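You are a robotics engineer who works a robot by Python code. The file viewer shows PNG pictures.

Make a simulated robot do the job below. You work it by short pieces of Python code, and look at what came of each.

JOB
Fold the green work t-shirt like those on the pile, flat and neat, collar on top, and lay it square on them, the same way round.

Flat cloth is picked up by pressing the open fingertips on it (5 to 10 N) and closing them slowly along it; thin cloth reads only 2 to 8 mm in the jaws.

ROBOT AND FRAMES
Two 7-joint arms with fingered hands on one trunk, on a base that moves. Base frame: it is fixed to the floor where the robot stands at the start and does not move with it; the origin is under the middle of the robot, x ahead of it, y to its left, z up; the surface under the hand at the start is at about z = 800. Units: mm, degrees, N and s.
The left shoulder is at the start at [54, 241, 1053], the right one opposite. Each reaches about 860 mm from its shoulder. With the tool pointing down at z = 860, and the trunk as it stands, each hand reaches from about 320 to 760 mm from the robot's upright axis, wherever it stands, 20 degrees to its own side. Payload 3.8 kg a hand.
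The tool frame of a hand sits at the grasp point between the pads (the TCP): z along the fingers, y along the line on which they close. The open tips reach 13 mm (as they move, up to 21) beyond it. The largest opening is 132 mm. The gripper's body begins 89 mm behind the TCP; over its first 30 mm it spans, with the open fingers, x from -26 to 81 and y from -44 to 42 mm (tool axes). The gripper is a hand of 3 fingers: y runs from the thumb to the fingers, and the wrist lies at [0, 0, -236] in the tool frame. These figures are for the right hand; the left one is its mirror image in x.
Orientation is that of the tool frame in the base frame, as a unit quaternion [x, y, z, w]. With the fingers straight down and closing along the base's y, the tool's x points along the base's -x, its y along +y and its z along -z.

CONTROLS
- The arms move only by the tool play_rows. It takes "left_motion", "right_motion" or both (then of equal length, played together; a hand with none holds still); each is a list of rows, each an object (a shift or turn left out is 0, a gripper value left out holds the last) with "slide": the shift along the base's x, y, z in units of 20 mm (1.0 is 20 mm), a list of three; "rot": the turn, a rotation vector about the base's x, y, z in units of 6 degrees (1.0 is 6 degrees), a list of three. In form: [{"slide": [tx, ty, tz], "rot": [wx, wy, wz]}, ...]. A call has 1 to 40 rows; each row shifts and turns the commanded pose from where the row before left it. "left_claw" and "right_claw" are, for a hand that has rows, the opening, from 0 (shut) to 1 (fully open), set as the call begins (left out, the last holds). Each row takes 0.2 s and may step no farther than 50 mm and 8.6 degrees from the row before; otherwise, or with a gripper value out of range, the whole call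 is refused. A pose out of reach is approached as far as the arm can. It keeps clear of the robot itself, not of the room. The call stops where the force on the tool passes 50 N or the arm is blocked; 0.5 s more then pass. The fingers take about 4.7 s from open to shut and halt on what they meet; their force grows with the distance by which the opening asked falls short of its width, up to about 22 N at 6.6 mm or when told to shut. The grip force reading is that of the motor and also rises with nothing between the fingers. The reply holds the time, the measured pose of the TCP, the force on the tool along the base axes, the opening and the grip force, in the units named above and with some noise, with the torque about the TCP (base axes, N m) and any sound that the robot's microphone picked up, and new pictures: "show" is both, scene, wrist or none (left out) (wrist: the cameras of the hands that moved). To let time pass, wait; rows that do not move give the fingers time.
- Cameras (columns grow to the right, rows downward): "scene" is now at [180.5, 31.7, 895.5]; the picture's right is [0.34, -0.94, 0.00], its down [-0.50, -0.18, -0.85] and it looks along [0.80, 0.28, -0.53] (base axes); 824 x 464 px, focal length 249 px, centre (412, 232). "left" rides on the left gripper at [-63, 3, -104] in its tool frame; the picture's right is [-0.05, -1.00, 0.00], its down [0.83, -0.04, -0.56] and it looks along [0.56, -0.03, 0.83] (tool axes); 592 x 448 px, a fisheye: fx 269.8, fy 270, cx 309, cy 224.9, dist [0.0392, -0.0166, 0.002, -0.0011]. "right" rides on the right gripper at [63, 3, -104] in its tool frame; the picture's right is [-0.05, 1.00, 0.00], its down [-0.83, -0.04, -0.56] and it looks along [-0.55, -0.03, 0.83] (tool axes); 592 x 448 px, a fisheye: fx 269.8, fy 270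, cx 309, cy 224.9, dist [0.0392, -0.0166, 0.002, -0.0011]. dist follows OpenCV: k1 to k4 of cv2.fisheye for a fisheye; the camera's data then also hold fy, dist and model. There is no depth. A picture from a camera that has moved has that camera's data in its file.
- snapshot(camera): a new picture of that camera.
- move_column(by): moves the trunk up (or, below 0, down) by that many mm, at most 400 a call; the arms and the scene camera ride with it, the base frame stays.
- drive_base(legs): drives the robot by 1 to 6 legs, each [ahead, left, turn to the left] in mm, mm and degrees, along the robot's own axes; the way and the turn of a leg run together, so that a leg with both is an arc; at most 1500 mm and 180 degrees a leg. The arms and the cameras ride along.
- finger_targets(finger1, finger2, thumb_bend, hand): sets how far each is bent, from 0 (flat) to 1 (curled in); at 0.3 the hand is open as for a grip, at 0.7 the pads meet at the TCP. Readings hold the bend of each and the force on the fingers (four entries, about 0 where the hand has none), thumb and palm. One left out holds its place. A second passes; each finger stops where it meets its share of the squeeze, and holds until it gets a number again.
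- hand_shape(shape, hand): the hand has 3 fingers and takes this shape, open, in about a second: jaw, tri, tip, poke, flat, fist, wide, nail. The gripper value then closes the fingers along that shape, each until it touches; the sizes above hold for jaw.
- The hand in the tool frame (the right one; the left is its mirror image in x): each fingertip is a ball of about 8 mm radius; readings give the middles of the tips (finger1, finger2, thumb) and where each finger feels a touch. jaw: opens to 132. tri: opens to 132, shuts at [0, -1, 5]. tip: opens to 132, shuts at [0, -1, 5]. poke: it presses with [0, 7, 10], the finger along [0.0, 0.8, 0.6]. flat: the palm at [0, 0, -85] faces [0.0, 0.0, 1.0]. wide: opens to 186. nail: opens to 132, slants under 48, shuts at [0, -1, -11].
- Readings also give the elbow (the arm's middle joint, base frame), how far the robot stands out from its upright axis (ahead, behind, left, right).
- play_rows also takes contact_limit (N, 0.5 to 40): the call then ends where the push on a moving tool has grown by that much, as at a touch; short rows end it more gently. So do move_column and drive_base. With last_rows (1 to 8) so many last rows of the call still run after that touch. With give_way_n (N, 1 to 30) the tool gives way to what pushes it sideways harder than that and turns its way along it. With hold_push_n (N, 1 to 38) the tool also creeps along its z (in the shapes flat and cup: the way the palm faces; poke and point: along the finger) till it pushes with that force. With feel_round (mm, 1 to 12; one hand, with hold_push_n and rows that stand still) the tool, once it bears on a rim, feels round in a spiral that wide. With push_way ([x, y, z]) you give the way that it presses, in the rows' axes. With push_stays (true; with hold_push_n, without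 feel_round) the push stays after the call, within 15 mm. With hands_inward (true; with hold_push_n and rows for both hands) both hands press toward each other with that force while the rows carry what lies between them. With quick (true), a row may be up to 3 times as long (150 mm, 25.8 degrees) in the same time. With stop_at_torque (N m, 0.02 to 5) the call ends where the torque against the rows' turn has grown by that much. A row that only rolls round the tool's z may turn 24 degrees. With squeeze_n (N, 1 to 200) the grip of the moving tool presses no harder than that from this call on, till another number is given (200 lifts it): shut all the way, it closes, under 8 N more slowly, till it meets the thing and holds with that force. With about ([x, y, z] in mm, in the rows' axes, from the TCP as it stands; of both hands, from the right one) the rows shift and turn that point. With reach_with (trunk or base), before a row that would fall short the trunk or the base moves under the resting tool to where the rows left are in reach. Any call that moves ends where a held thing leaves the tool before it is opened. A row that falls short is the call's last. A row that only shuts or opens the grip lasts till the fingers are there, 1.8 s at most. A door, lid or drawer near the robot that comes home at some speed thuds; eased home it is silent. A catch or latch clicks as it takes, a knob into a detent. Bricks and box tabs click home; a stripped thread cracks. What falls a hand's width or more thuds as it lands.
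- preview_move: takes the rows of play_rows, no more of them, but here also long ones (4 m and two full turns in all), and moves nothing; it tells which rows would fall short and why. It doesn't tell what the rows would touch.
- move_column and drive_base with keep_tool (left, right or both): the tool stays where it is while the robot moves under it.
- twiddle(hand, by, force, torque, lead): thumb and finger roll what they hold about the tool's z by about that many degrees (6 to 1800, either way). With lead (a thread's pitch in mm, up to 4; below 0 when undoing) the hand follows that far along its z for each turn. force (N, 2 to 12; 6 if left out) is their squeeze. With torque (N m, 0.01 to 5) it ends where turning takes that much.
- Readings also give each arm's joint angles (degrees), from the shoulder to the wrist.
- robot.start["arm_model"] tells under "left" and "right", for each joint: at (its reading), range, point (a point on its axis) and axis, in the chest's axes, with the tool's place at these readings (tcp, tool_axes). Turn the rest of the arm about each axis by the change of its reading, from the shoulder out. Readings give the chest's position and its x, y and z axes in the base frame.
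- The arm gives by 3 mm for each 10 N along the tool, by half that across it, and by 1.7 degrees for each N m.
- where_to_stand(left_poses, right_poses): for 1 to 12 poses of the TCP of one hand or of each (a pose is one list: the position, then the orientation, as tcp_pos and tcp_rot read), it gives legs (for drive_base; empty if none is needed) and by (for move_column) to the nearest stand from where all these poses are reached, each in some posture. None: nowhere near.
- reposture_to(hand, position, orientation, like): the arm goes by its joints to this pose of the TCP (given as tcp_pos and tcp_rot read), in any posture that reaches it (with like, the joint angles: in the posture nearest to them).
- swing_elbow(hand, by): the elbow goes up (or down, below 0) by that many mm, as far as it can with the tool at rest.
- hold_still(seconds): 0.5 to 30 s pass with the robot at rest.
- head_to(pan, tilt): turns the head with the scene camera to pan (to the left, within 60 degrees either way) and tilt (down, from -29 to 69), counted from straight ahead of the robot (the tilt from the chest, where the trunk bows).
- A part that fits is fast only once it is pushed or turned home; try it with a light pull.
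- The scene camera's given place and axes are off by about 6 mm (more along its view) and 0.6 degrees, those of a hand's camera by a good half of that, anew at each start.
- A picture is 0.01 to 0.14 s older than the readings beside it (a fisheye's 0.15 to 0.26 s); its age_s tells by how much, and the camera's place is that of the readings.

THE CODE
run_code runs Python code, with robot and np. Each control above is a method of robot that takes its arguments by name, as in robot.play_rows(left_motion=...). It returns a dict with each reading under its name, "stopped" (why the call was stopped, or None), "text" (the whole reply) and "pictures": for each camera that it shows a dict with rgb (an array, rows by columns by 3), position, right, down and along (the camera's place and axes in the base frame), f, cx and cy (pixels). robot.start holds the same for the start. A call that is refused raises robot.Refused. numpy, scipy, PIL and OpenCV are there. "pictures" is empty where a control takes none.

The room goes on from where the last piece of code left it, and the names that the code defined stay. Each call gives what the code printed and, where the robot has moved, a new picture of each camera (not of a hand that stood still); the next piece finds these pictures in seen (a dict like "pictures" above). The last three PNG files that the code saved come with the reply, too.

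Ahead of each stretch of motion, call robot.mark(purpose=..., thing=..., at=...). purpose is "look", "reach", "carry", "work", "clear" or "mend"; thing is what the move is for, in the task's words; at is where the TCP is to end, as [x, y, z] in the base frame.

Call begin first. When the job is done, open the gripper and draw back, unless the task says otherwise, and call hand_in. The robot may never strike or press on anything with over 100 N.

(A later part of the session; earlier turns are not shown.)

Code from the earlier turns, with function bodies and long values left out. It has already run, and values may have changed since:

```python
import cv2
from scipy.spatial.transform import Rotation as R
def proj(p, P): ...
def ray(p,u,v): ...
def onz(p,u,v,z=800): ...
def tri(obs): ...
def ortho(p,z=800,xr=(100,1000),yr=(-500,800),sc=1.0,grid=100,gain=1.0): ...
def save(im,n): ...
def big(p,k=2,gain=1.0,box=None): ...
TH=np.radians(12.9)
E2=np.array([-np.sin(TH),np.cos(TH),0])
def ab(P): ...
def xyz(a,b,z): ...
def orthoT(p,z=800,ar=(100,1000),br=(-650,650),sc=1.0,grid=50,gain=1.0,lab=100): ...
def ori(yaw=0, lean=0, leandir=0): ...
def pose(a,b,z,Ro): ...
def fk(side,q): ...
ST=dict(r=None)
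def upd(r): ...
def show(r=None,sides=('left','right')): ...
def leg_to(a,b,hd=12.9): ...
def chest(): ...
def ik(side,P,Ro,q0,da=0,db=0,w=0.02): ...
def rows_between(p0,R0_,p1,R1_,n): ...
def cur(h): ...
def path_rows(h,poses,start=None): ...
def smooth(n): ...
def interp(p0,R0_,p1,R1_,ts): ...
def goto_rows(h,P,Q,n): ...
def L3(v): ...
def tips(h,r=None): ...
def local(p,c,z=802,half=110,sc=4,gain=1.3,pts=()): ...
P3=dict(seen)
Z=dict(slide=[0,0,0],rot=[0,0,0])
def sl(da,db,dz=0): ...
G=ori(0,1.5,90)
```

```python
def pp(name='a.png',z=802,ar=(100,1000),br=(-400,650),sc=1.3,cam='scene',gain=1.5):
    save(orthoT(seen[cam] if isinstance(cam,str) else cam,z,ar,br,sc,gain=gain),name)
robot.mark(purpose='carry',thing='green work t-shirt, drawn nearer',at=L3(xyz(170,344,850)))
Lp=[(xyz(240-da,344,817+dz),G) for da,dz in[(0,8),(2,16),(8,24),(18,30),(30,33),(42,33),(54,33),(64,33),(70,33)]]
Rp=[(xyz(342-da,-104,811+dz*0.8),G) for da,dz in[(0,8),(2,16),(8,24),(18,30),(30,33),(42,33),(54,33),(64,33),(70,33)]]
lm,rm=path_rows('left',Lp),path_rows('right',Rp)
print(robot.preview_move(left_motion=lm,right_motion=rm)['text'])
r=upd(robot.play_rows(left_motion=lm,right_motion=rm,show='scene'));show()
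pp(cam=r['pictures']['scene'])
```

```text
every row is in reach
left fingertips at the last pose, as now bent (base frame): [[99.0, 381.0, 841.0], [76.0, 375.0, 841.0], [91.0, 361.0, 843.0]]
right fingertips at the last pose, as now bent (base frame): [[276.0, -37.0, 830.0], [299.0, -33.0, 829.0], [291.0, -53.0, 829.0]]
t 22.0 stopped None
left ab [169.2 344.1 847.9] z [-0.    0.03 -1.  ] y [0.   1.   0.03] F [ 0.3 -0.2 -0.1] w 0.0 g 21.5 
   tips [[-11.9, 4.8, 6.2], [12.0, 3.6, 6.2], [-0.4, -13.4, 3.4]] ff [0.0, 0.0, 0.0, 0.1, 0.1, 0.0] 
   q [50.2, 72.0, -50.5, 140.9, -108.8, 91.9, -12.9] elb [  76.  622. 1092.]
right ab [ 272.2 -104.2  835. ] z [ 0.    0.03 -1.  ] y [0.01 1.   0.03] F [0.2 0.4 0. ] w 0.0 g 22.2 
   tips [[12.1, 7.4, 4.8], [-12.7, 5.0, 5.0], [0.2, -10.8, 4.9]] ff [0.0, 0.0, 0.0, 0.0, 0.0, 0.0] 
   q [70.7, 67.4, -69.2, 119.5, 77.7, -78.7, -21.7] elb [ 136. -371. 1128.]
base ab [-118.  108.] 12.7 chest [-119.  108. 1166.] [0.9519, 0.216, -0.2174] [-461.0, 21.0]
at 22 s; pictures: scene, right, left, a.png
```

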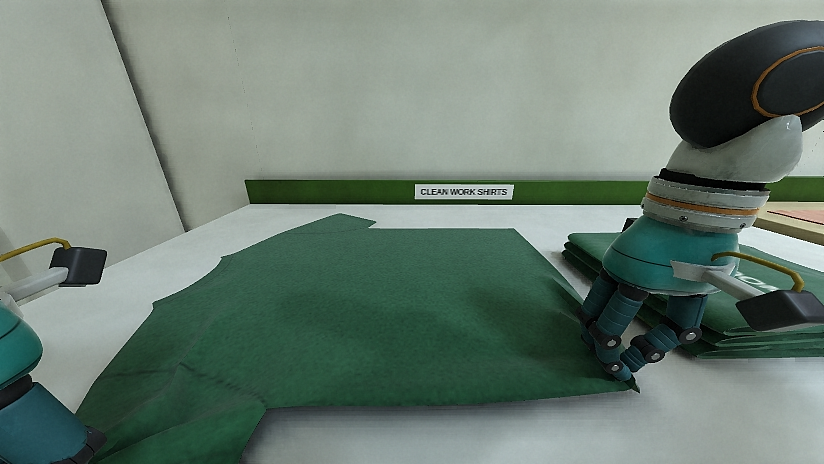

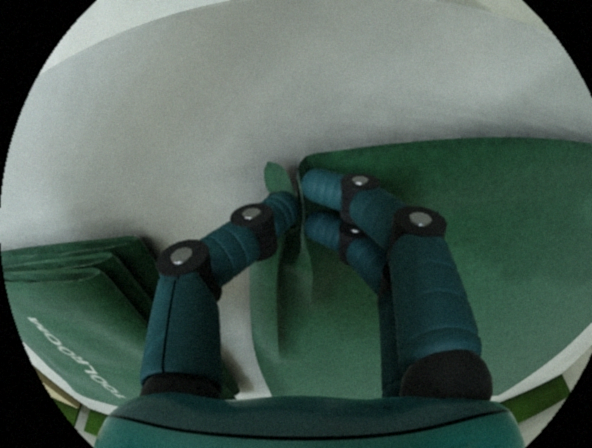

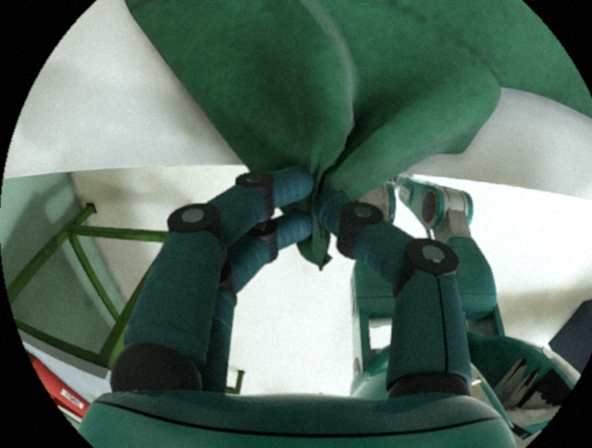

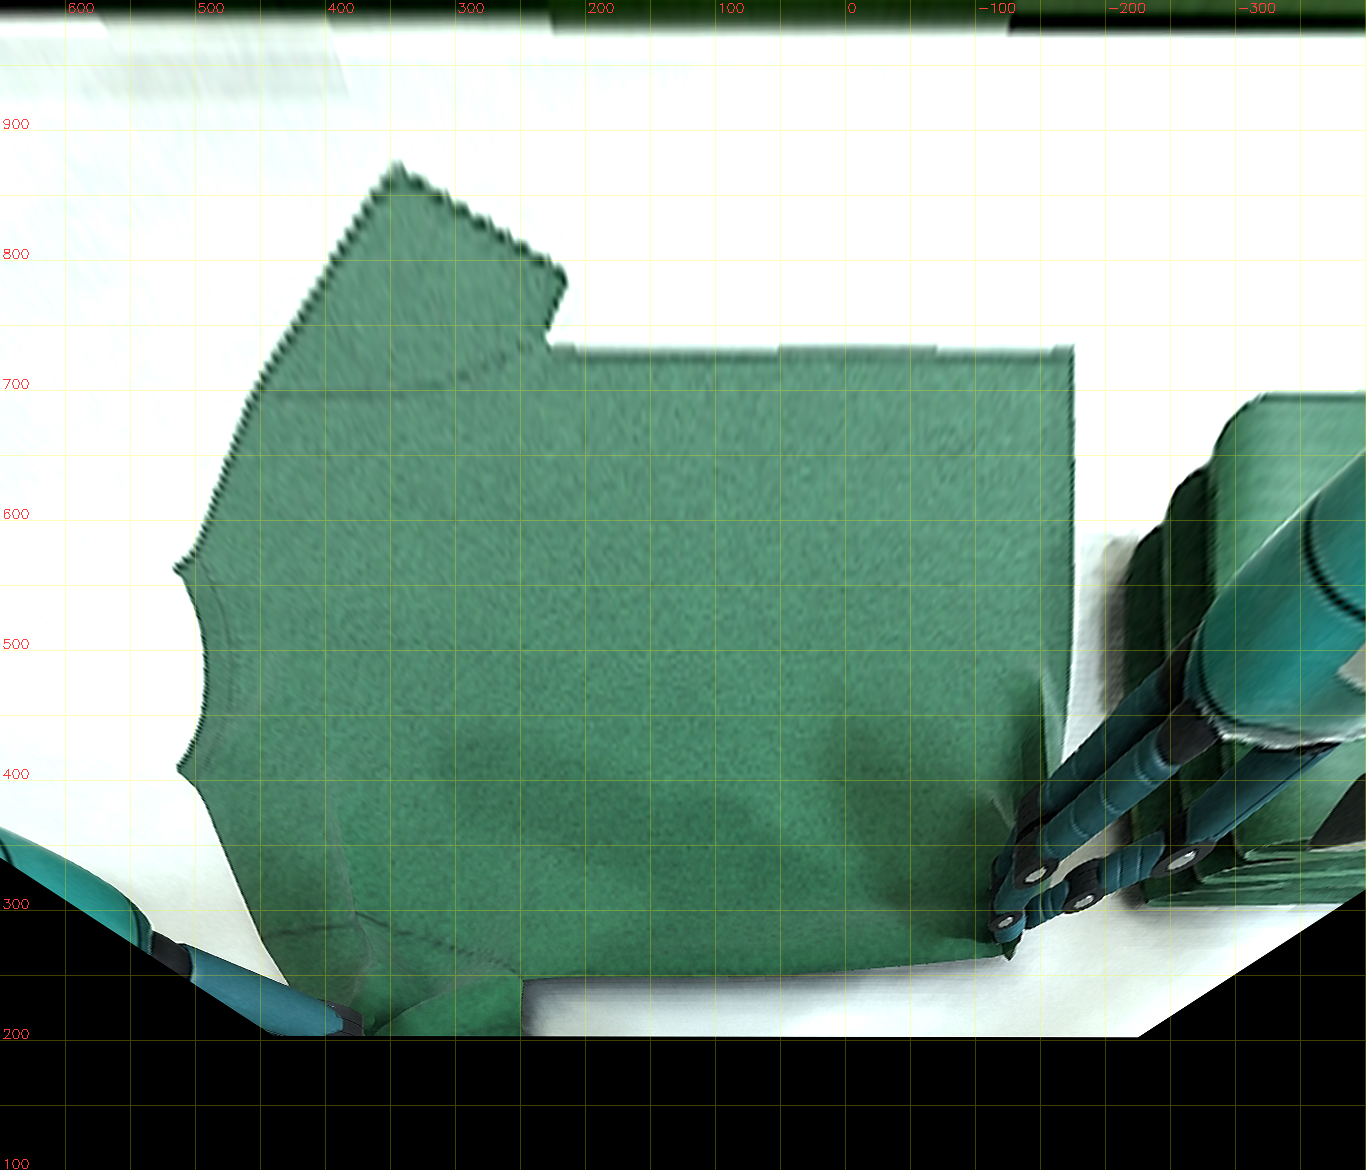

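```python
robot.mark(purpose='carry',thing='green work t-shirt, drawn nearer',at=L3(xyz(100,344,848)))
r=upd(robot.drive_base(legs=[[-70,0,0]]));show()
pp(cam=r['pictures']['scene'],ar=(50,900))
```

```text
t 23.4 stopped None
left ab [ 97.9 344.5 848.2] z [-0.    0.03 -1.  ] y [-0.    1.    0.03] F [ 0.4 -0.2 -0.2] w 0.0 g 22.1 
   tips [[-11.9, 4.8, 6.2], [12.0, 3.6, 6.2], [-0.4, -13.4, 3.4]] ff [0.0, 0.1, 0.1, 0.1, 0.0, 0.1] 
   q [50.2, 71.9, -50.5, 140.8, -108.7, 91.9, -13.0] elb [   5.  621. 1092.]
right ab [ 201.7 -103.3  835.3] z [ 0.    0.03 -1.  ] y [0.   1.   0.03] F [-0.1  0.2  0.2] w 0.0 g 21.5 
   tips [[12.1, 7.4, 4.8], [-12.7, 5.0, 5.0], [0.2, -10.8, 4.9]] ff [0.0, 0.1, 0.0, 0.0, 0.0, 0.1] 
   q [70.7, 67.4, -69.3, 119.4, 77.8, -78.7, -21.8] elb [  66. -370. 1128.]
base ab [-189.  107.] 13.1 chest [-190.  108. 1166.] [0.9517, 0.2179, -0.2162] [-461.0, 20.0]
at 23 s; pictures: scene, right, left, a.png
```

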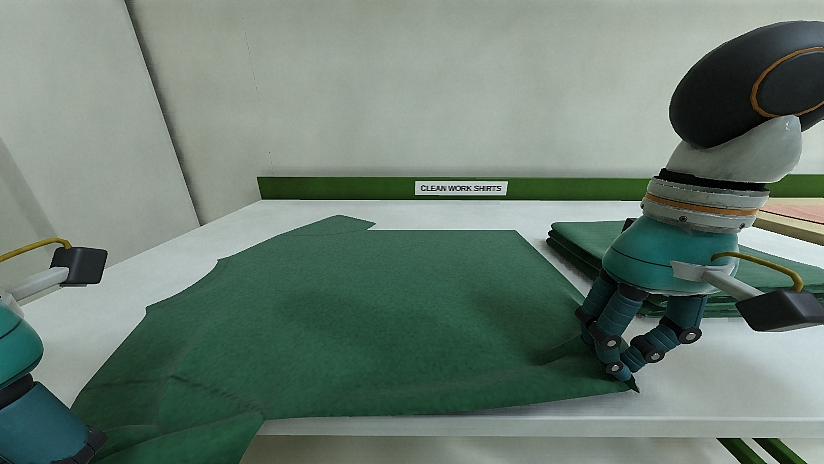

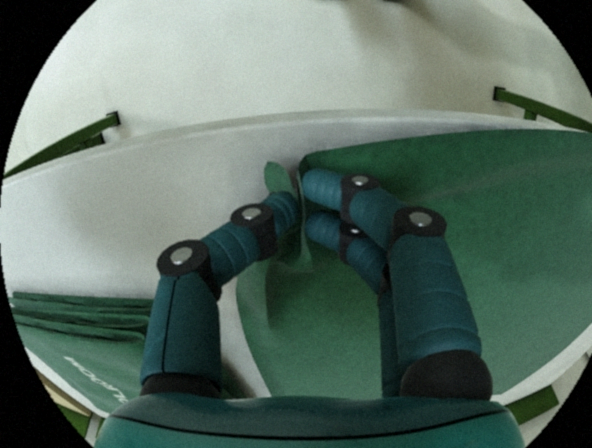

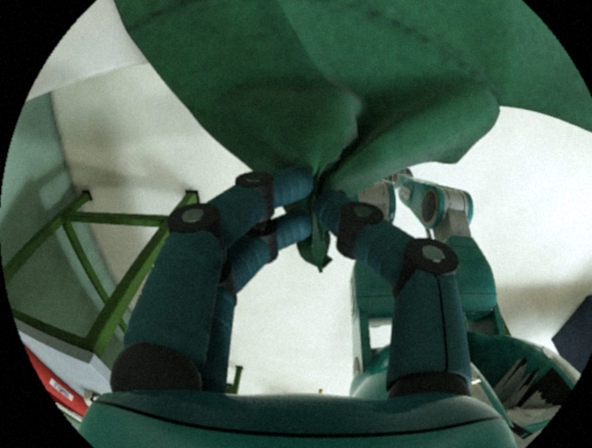

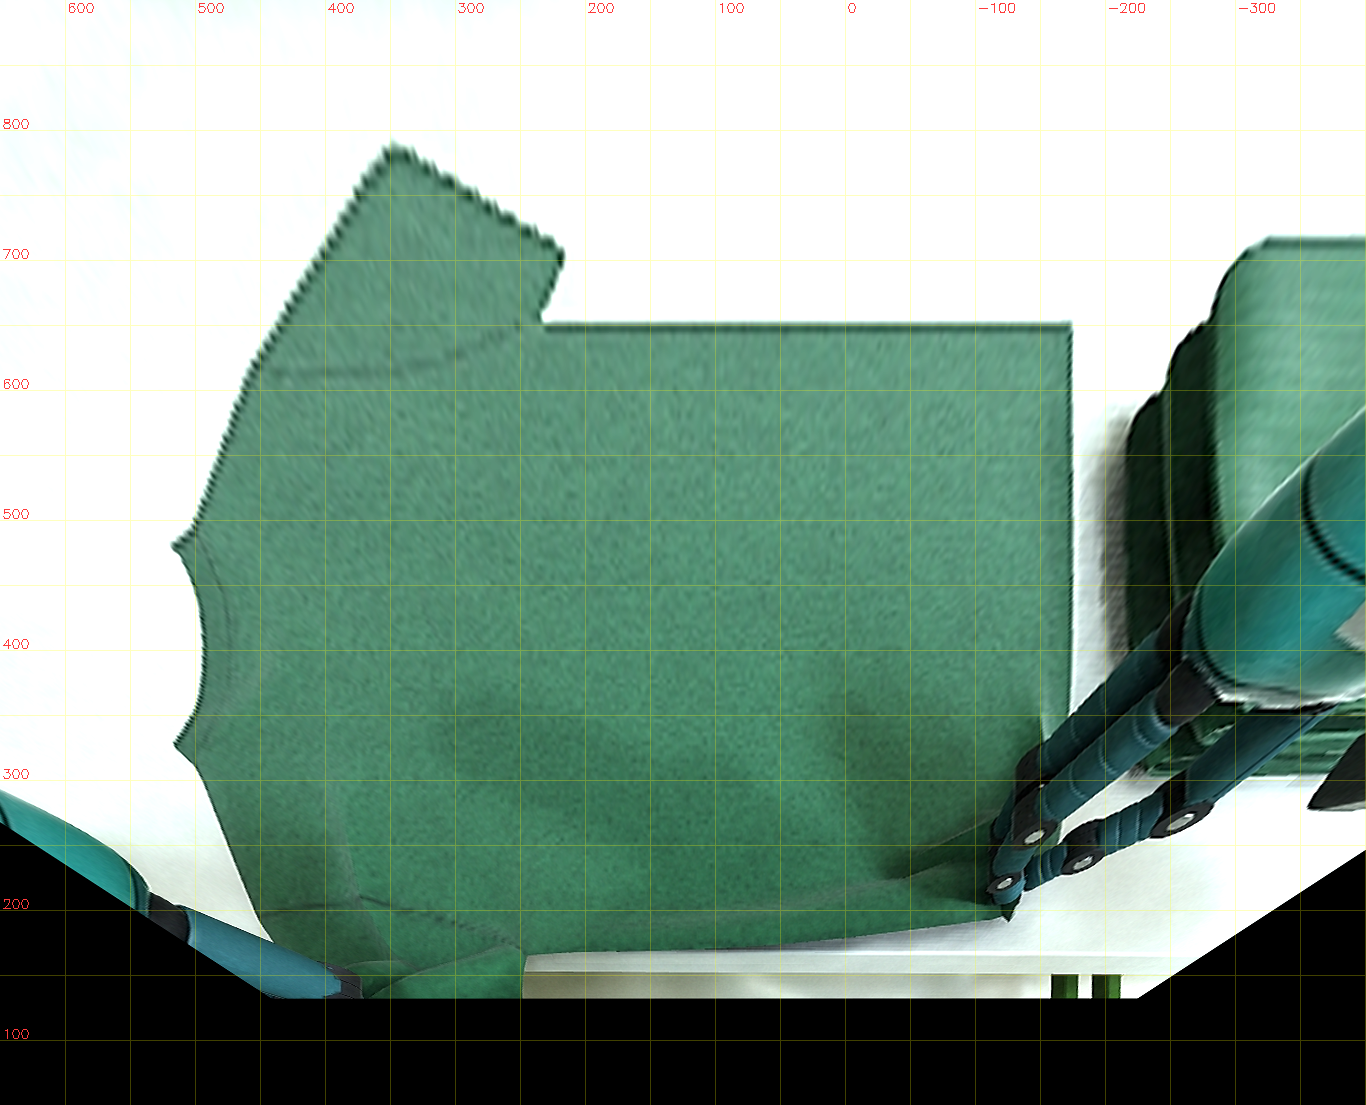

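```python
def onb(p,u,v,b):
    d=ray(p,u,v); o=np.asarray(p['position']); t=(b-o@E2)/(d@E2); return ab(o+d*t)
print('left near box',onb(P3['scene'],22,305,334),'far box',onb(P3['scene'],180,237,337))
from scipy.interpolate import PchipInterpolator
def spline(keys,n,yaw=0,leandir=180,roll=1.5,ease=True):
    # keys: rows of (a,b,z,lean), evenly timed
    K=np.array(keys,float); t=np.linspace(0,1,len(K)); f=PchipInterpolator(t,K)
    ts=smooth(n) if ease else np.arange(1,n+1)/n
    out=[]
    for k in f(ts):
        d=np.radians(leandir)+TH; ax=np.array([np.sin(d),-np.cos(d),0])
        out.append((xyz(*k[:3]),R.from_rotvec(ax*np.radians(k[3]))*ori(yaw,roll,yaw+90)))
    return out
def here(h): return list(ab(ST['r'][h+'_tcp_pos']))
def run2(Lp,Rp,dry=False,**kw):
    a={}
    if Lp is not None: a['left_motion']=path_rows('left',Lp)
    if Rp is not None: a['right_motion']=path_rows('right',Rp)
    t=robot.preview_move(**a)['text']
    ok=t.startswith('every row')
    if dry or not ok: print(t); return None
    r=upd(robot.play_rows(**a,**kw)); show(); return r
robot.mark(purpose='work',thing='near side of the t-shirt, folded in',at=L3(xyz(440,338,832)))
Lp=spline([here('left')+[0],(150,342,817+72,8),(205,340,817+118,18),(275,338,817+155,28)],14)
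Rp=spline([here('right')+[0],(207,-104,810+30,8),(228,-104,810+48,18),(275,-104,810+74,28)],14)
r=run2(Lp,Rp)
```

```text
left near box [205.27296571 334.         956.93736075] far box [313.85161653 337.         953.6329963 ]
t 26.9 stopped None
left ab [275.7 338.6 972.2] z [-0.47  0.02 -0.88] y [0.01 1.   0.02] F [ 0.5  1.  -0.3] w 0.0 g 22.2 
   tips [[-11.9, 4.8, 6.2], [12.0, 3.6, 6.2], [-0.4, -13.4, 3.4]] ff [0.1, 0.0, 0.0, 0.0, 0.0, 0.0] 
   q [96.7, 54.6, -80.1, 73.7, -66.0, 107.1, -49.1] elb [ 138.  498. 1205.]
right ab [ 275.1 -103.8  883.6] z [-0.47  0.03 -0.88] y [0.01 1.   0.02] F [0.3 0.1 0. ] w 0.0 g 21.9 
   tips [[12.1, 7.4, 4.8], [-12.2, 7.1, 6.1], [0.2, -10.8, 4.9]] ff [0.0, 0.0, 0.0, 0.0, 0.0, 0.0] 
   q [83.0, 48.5, -69.8, 71.0, 103.6, -103.8, -48.9] elb [ 139. -275. 1130.]
base ab [-190.  107.] 13.1 chest [-190.  108. 1167.] [0.9519, 0.218, -0.2152] [-461.0, 20.0]
at 27 s; pictures: scene, right, left
```

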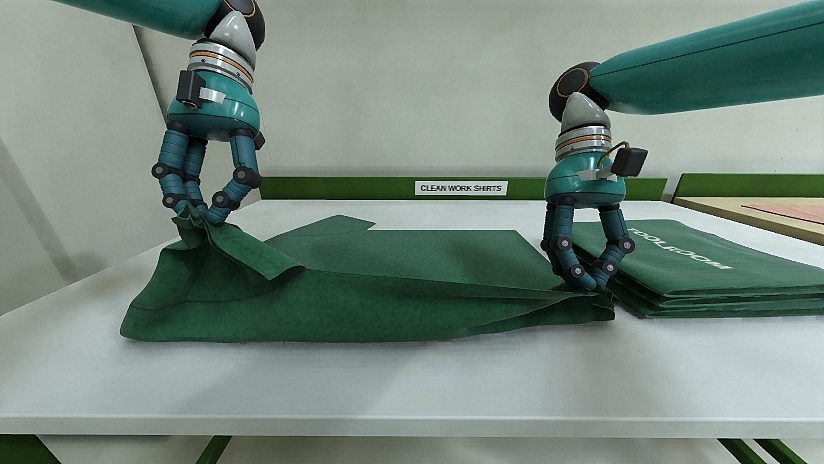

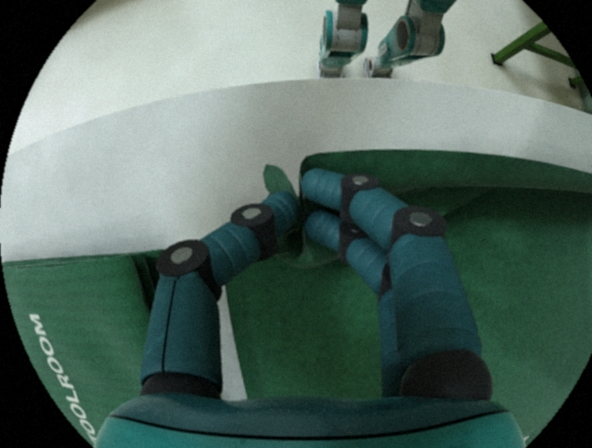

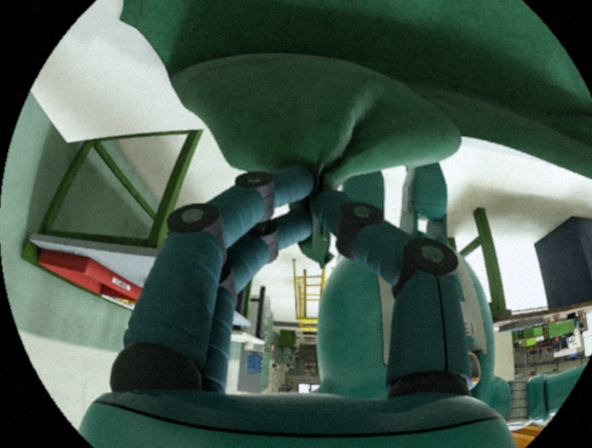

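```python
save(big(seen['scene'],3,1.8,(100,170,660,370)),'a.png')
pp('b.png',ar=(150,850))
```

```text
at 27 s; pictures: a.png, b.png
```

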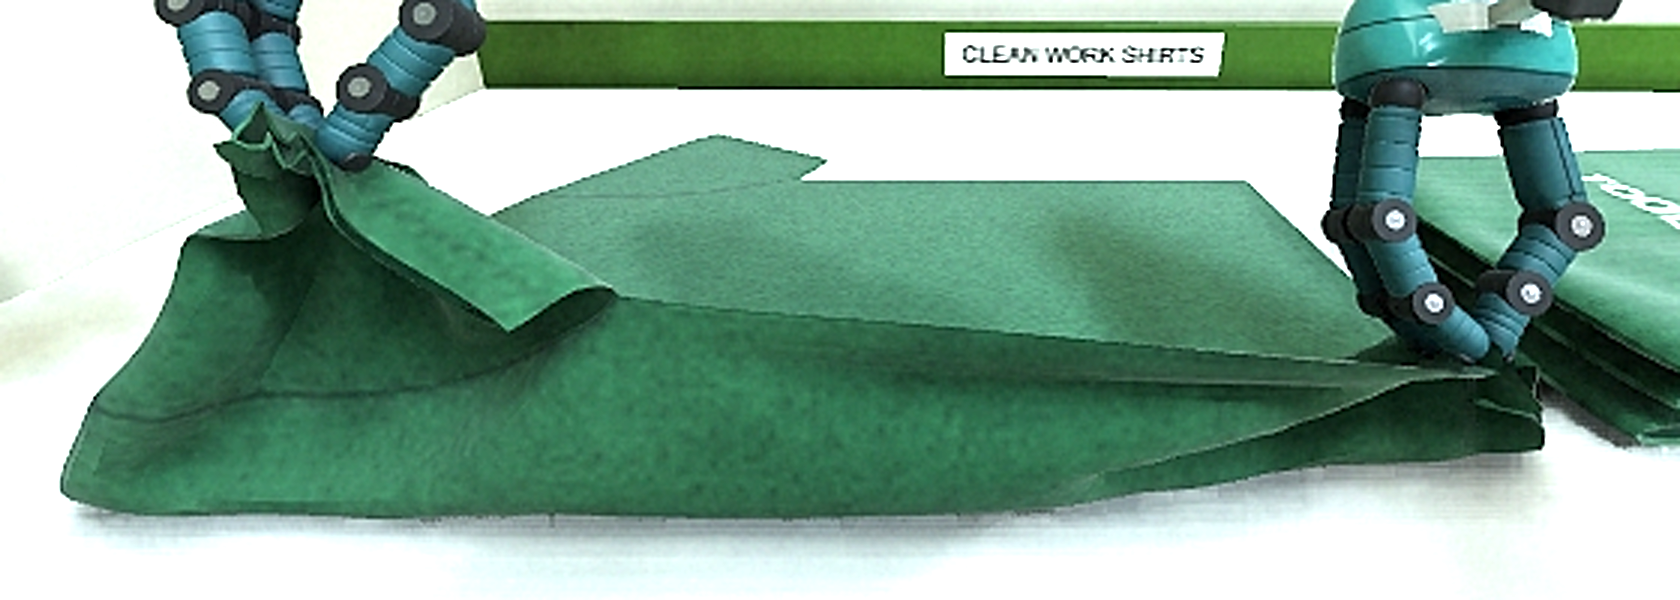

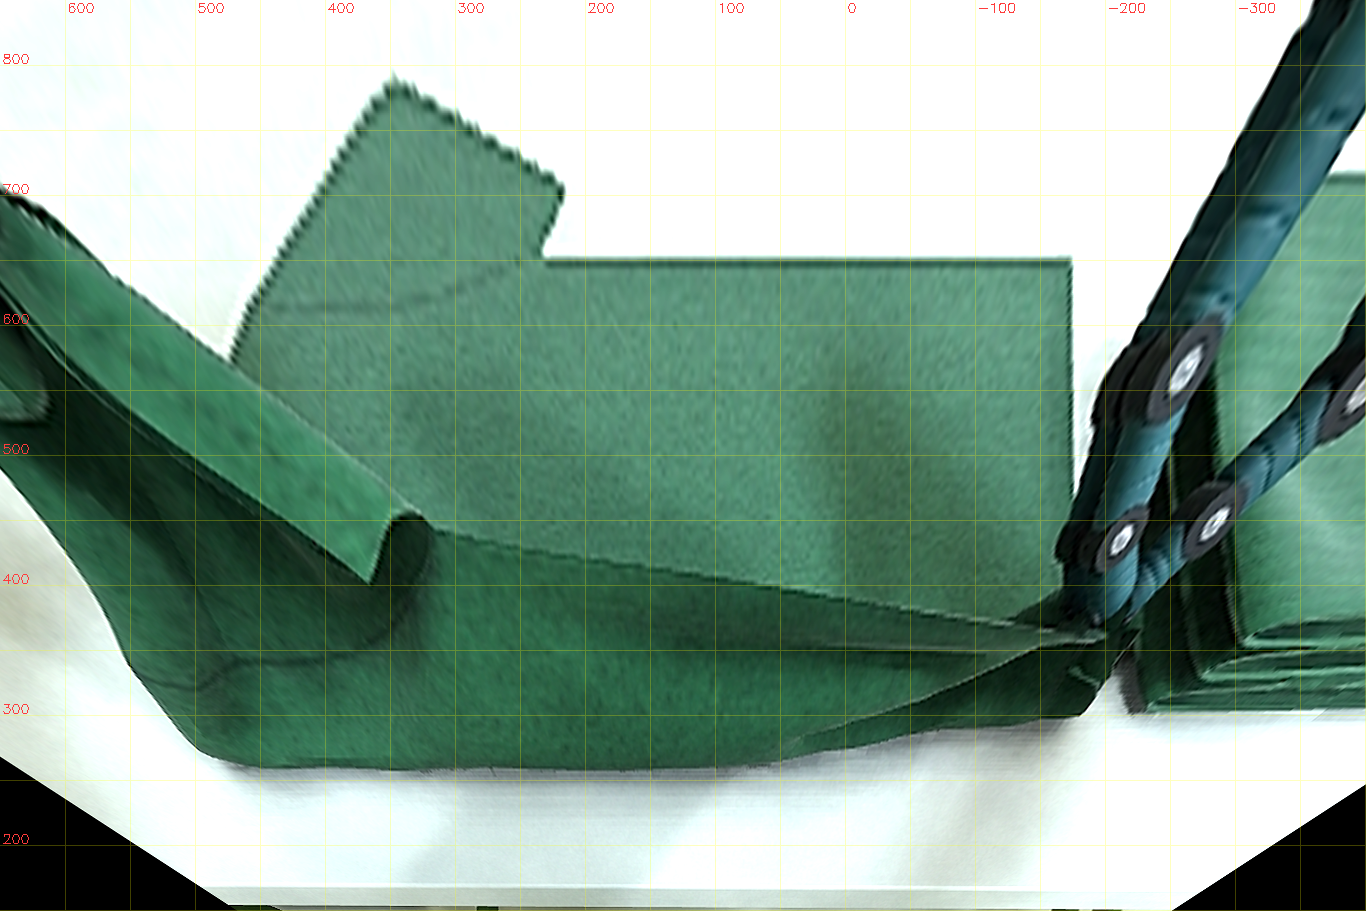

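```python
r=upd(robot.drive_base(legs=[[185,0,0]],keep_tool='both'));show()
Lp=spline([here('left')+[28],(335,337,817+118,38),(385,336,817+70,45),(420,336,817+32,48)],12)
Rp=spline([here('right')+[28],(302,-104,810+60,38),(326,-104,810+42,45),(342,-104,810+26,48)],12)
r=run2(Lp,Rp)
```

```text
t 31.8 stopped None
left ab [270.6 339.  972.4] z [-0.47  0.02 -0.88] y [0.01 1.   0.02] F [ 0.5  0.7 -0.4] w 0.0 g 22.4 
   tips [[-11.9, 4.8, 6.2], [12.0, 3.6, 6.2], [-0.4, -13.4, 3.4]] ff [0.0, 0.0, 0.0, 0.0, 0.0, 0.0] 
   q [91.6, 76.3, -76.7, 123.1, -60.1, 94.1, -24.5] elb [ 239.  591. 1224.]
right ab [ 272.4 -102.6  883.2] z [-0.47  0.03 -0.88] y [0.01 1.   0.03] F [0.2 0.2 0. ] w 0.0 g 22.6 
   tips [[12.1, 7.4, 4.8], [-12.2, 7.1, 6.1], [0.2, -10.8, 4.9]] ff [0.0, 0.1, 0.1, 0.1, 0.1, 0.0] 
   q [71.4, 68.4, -66.9, 120.5, 106.1, -91.8, -23.0] elb [ 247. -372. 1136.]
base ab [ -9. 107.] 13.0 chest [  -8.  108. 1167.] [0.9515, 0.2208, -0.2141] [-462.0, 20.0]
t 34.7 stopped None
left ab [420.3 336.8 848.8] z [-0.74  0.03 -0.67] y [0.02 1.   0.02] F [1.3 1.2 0.1] w 0.0 g 21.9 
   tips [[-11.9, 4.8, 6.2], [10.9, 3.2, 5.1], [0.6, -11.3, 3.6]] ff [0.0, 0.0, 0.1, 0.0, 0.0, 0.0] 
   q [87.6, 38.4, -93.5, 50.4, -59.2, 109.8, -62.9] elb [ 341.  436. 1122.]
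right ab [ 342.3 -103.9  836.1] z [-0.74  0.03 -0.67] y [0.02 1.   0.02] F [0.1 0.3 0.9] w 0.0 g 22.3 
   tips [[12.1, 7.4, 4.8], [-12.2, 7.1, 6.1], [0.2, -10.8, 4.9]] ff [0.0, 0.0, 0.0, 0.1, 0.1, 0.0] 
   q [74.8, 49.9, -76.5, 79.3, 114.8, -105.0, -44.0] elb [ 302. -293. 1093.]
base ab [ -9. 107.] 13.0 chest [  -8.  108. 1167.] [0.9517, 0.2209, -0.2131] [-462.0, 20.0]
at 35 s; pictures: scene, right, left
```

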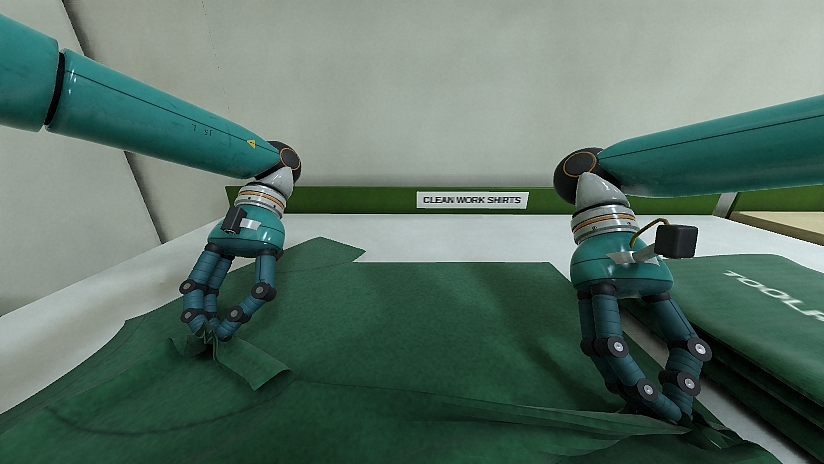

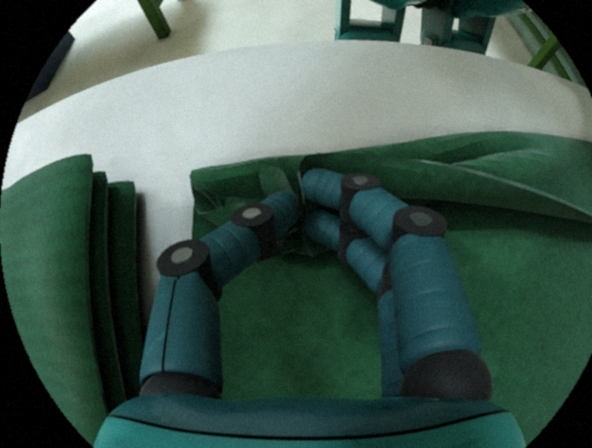

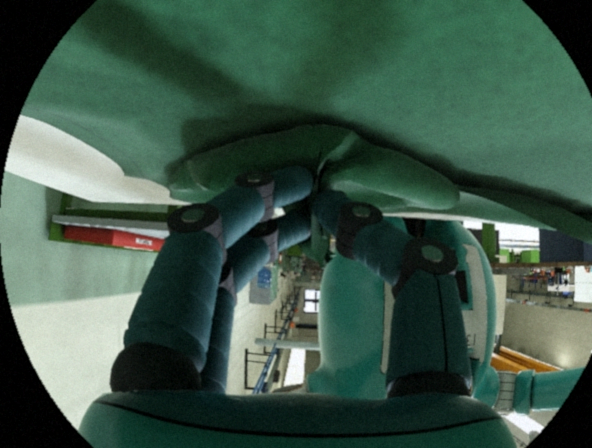

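```python
robot.mark(purpose='look',thing='near fold line of the t-shirt',at=L3(cur('left')[0]))
r=upd(robot.head_to(pan=0,tilt=42))
pp('b.png',z=806,ar=(150,850),br=(-300,600),sc=1.5,cam=r['pictures']['scene'])
pp('a.png',z=806,ar=(150,600),br=(-300,400),sc=2,cam='right')
```

```text
at 36 s; pictures: scene, b.png, a.png
```

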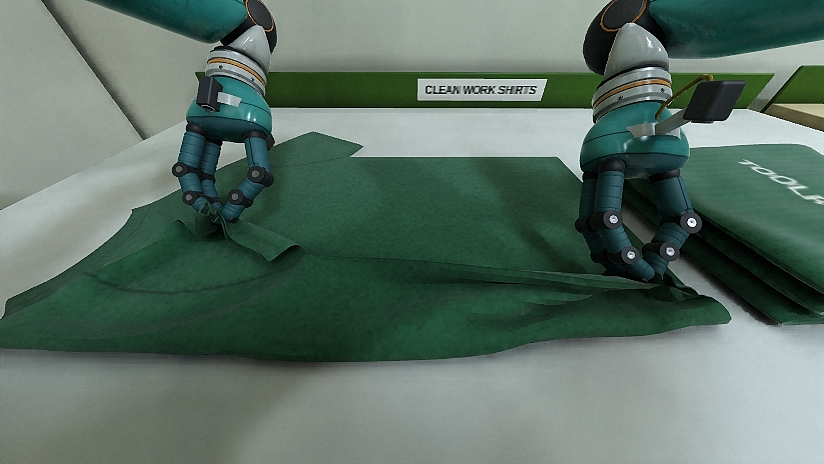

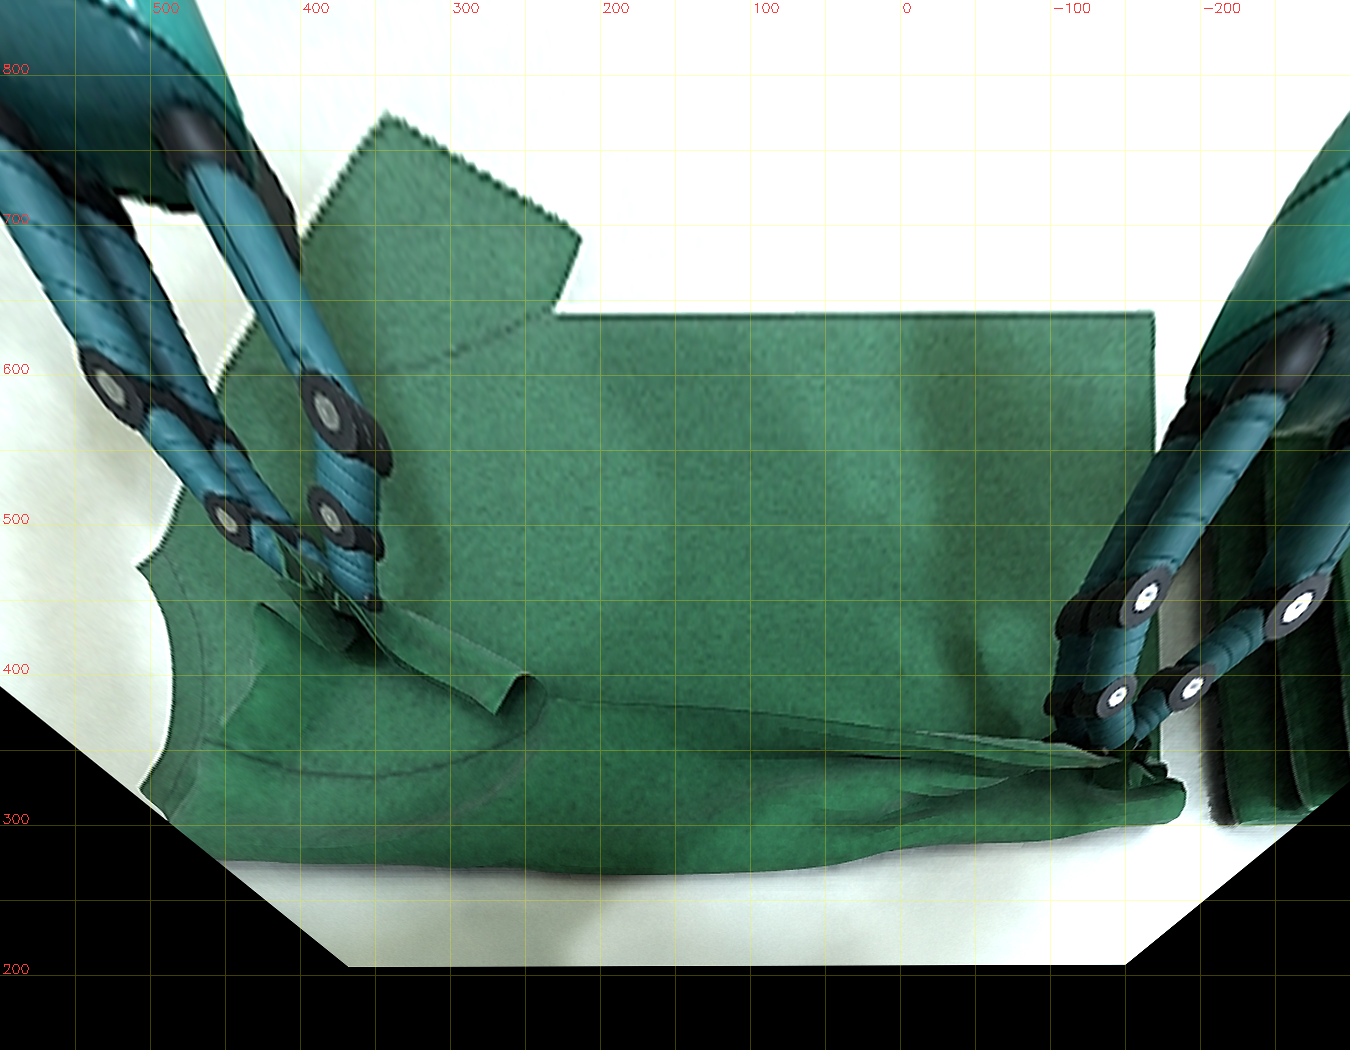

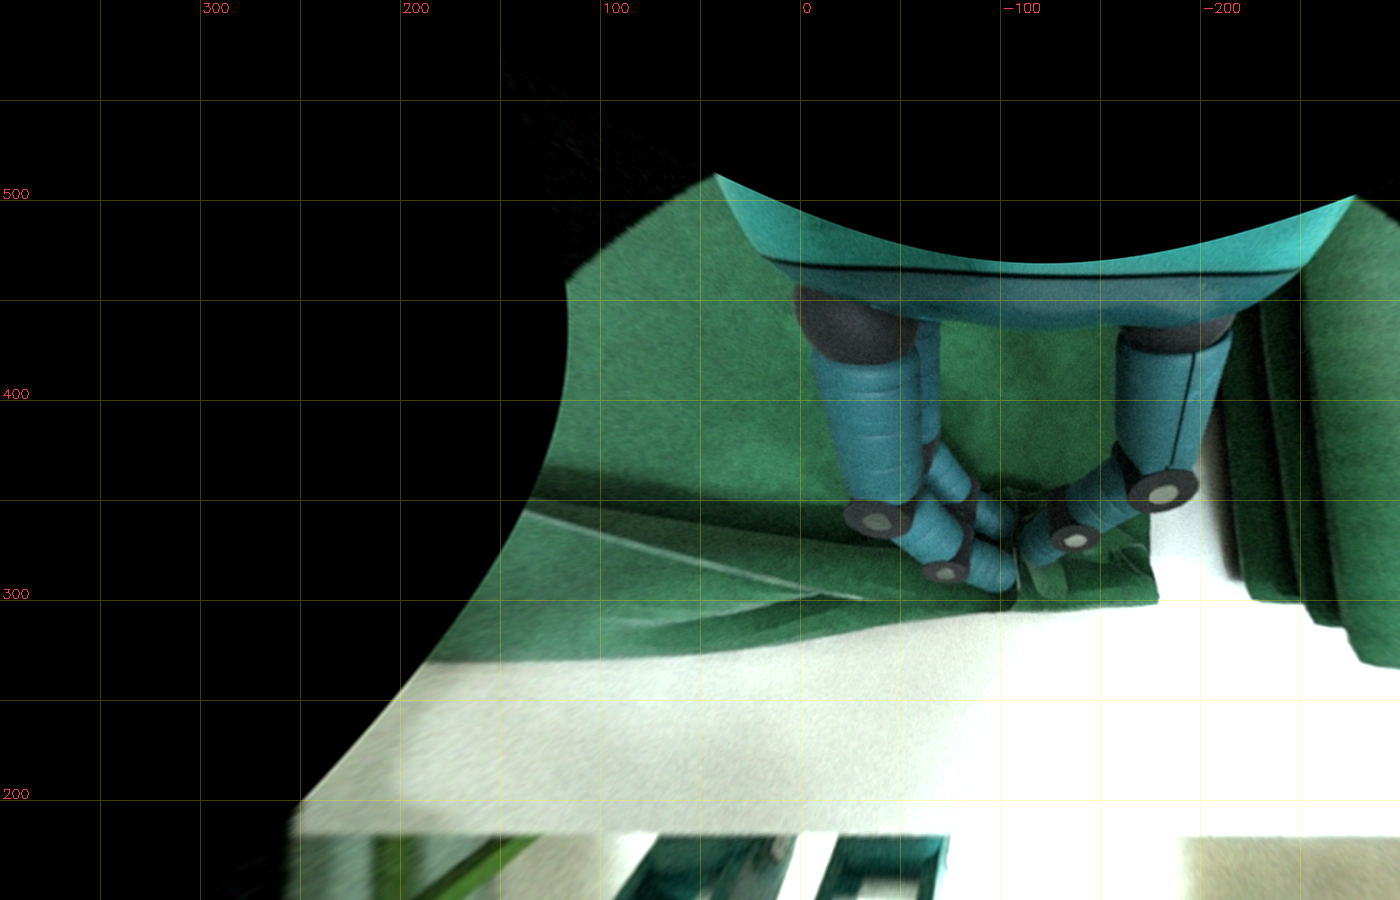

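```python
save(big(r['pictures']['scene'],5,2.2,(480,210,780,370)),'a.png')
save(big(seen['right'],5,2.2,(170,120,470,300)),'b.png')
save(big(r['pictures']['scene'],5,2.2,(60,170,360,330)),'c.png')
```

```text
at 36 s; pictures: a.png, b.png, c.png
```

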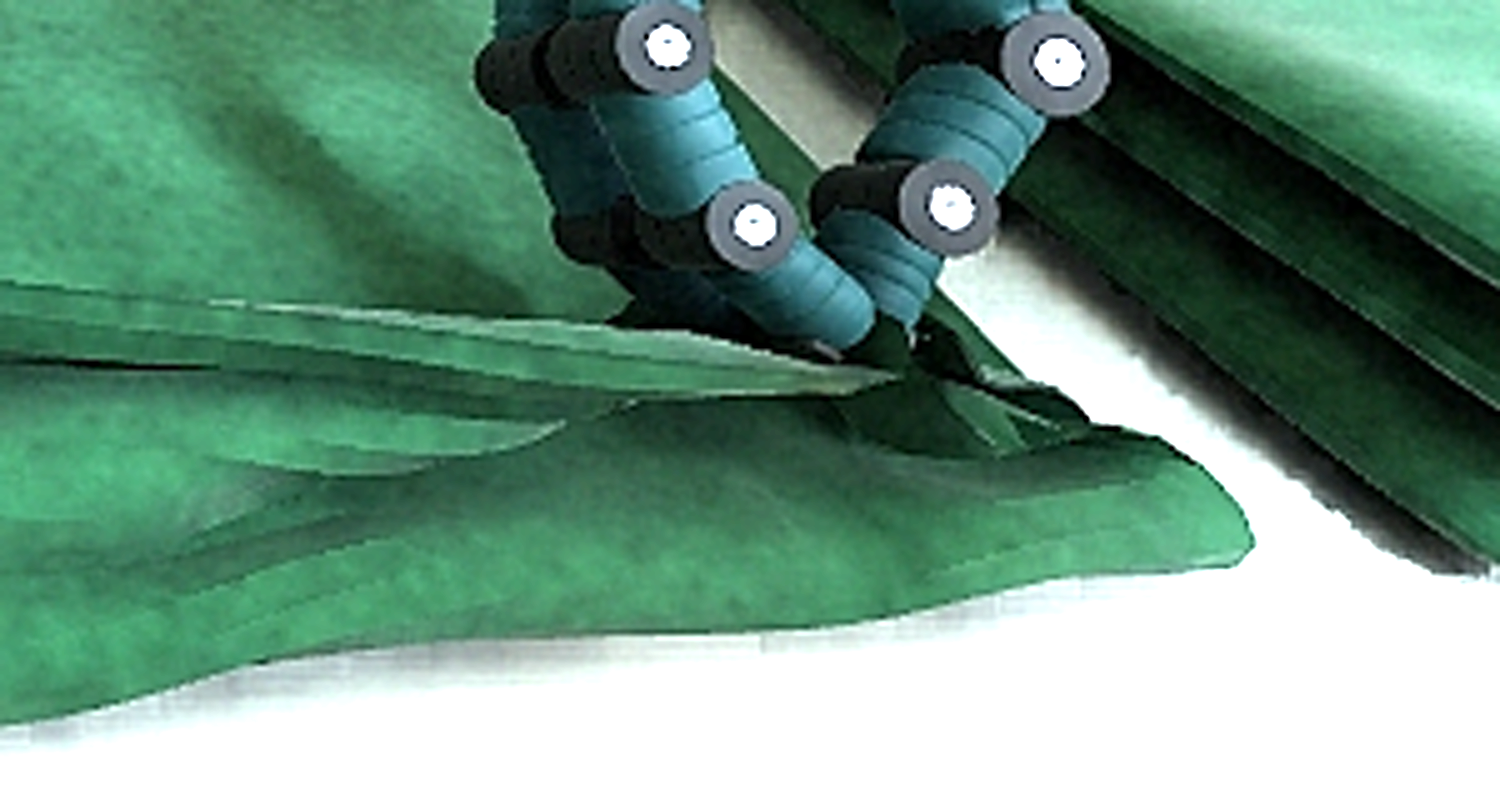

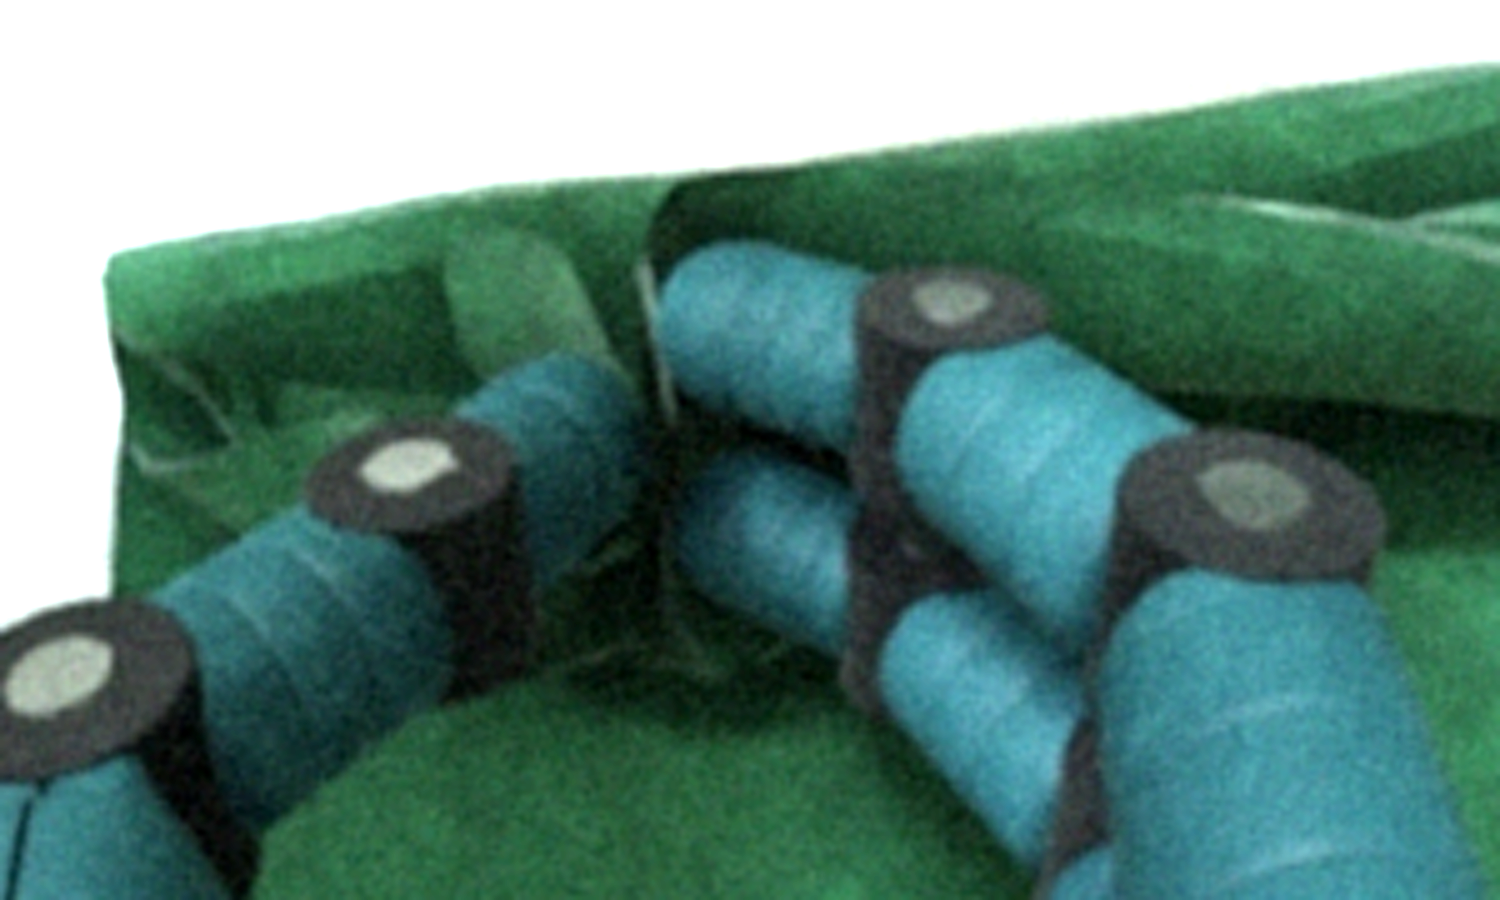

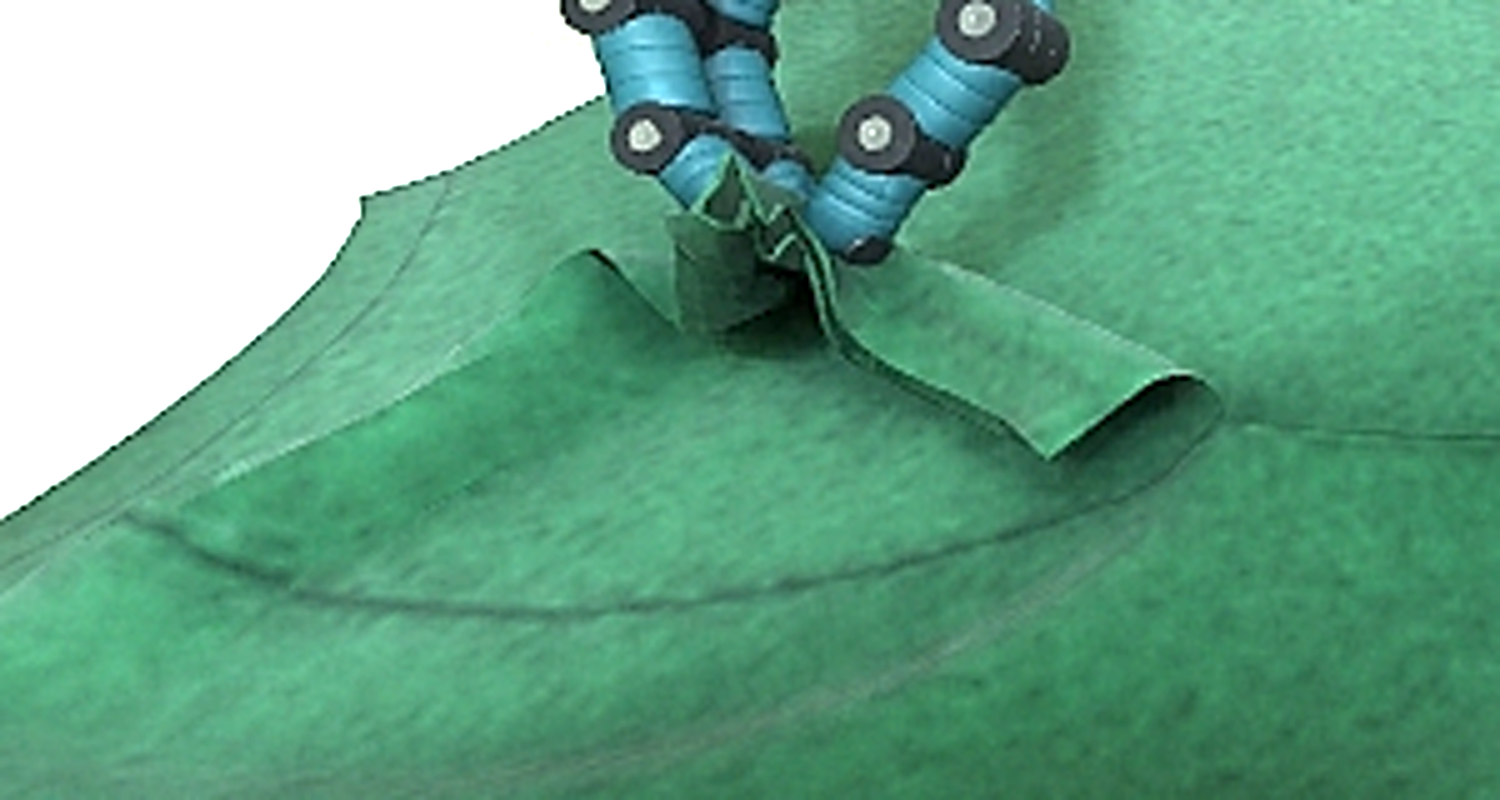

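```python
robot.mark(purpose='work',thing='near side of the t-shirt, folded in',at=L3(xyz(318,-110,840)))
Lp=spline([here('left')+[48],(414,336,817+28,48)],5)
Rp=spline([here('right')+[48],(318,-112,810+30,52)],5)
r=run2(Lp,Rp,show='scene')
pp('b.png',z=806,ar=(150,650),br=(-300,600),sc=1.5,cam=r['pictures']['scene'])
```

```text
t 37.4 stopped None
left ab [414.2 335.9 845.4] z [-0.74  0.03 -0.67] y [0.02 1.   0.02] F [1.2 1.2 0. ] w 0.0 g 21.7 
   tips [[-11.9, 4.8, 6.2], [10.9, 3.2, 5.1], [0.6, -11.3, 3.6]] ff [0.0, 0.1, 0.1, 0.1, 0.0, 0.0] 
   q [87.2, 39.4, -93.4, 53.0, -59.0, 108.8, -61.6] elb [ 339.  442. 1122.]
right ab [ 318.8 -112.1  840. ] z [-0.79  0.03 -0.61] y [0.02 1.   0.02] F [0.6 0.8 0.2] w 0.0 g 22.2 
   tips [[12.1, 7.4, 4.8], [-12.2, 7.1, 6.1], [0.2, -10.8, 4.9]] ff [0.0, 0.0, 0.0, 0.0, 0.0, 0.0] 
   q [75.7, 52.1, -81.1, 81.9, 119.6, -104.3, -44.2] elb [ 299. -302. 1100.]
base ab [ -9. 107.] 13.0 chest [  -8.  108. 1167.] [0.9515, 0.2208, -0.2141] [-462.0, 20.0]
at 37 s; pictures: scene, right, left, b.png
```

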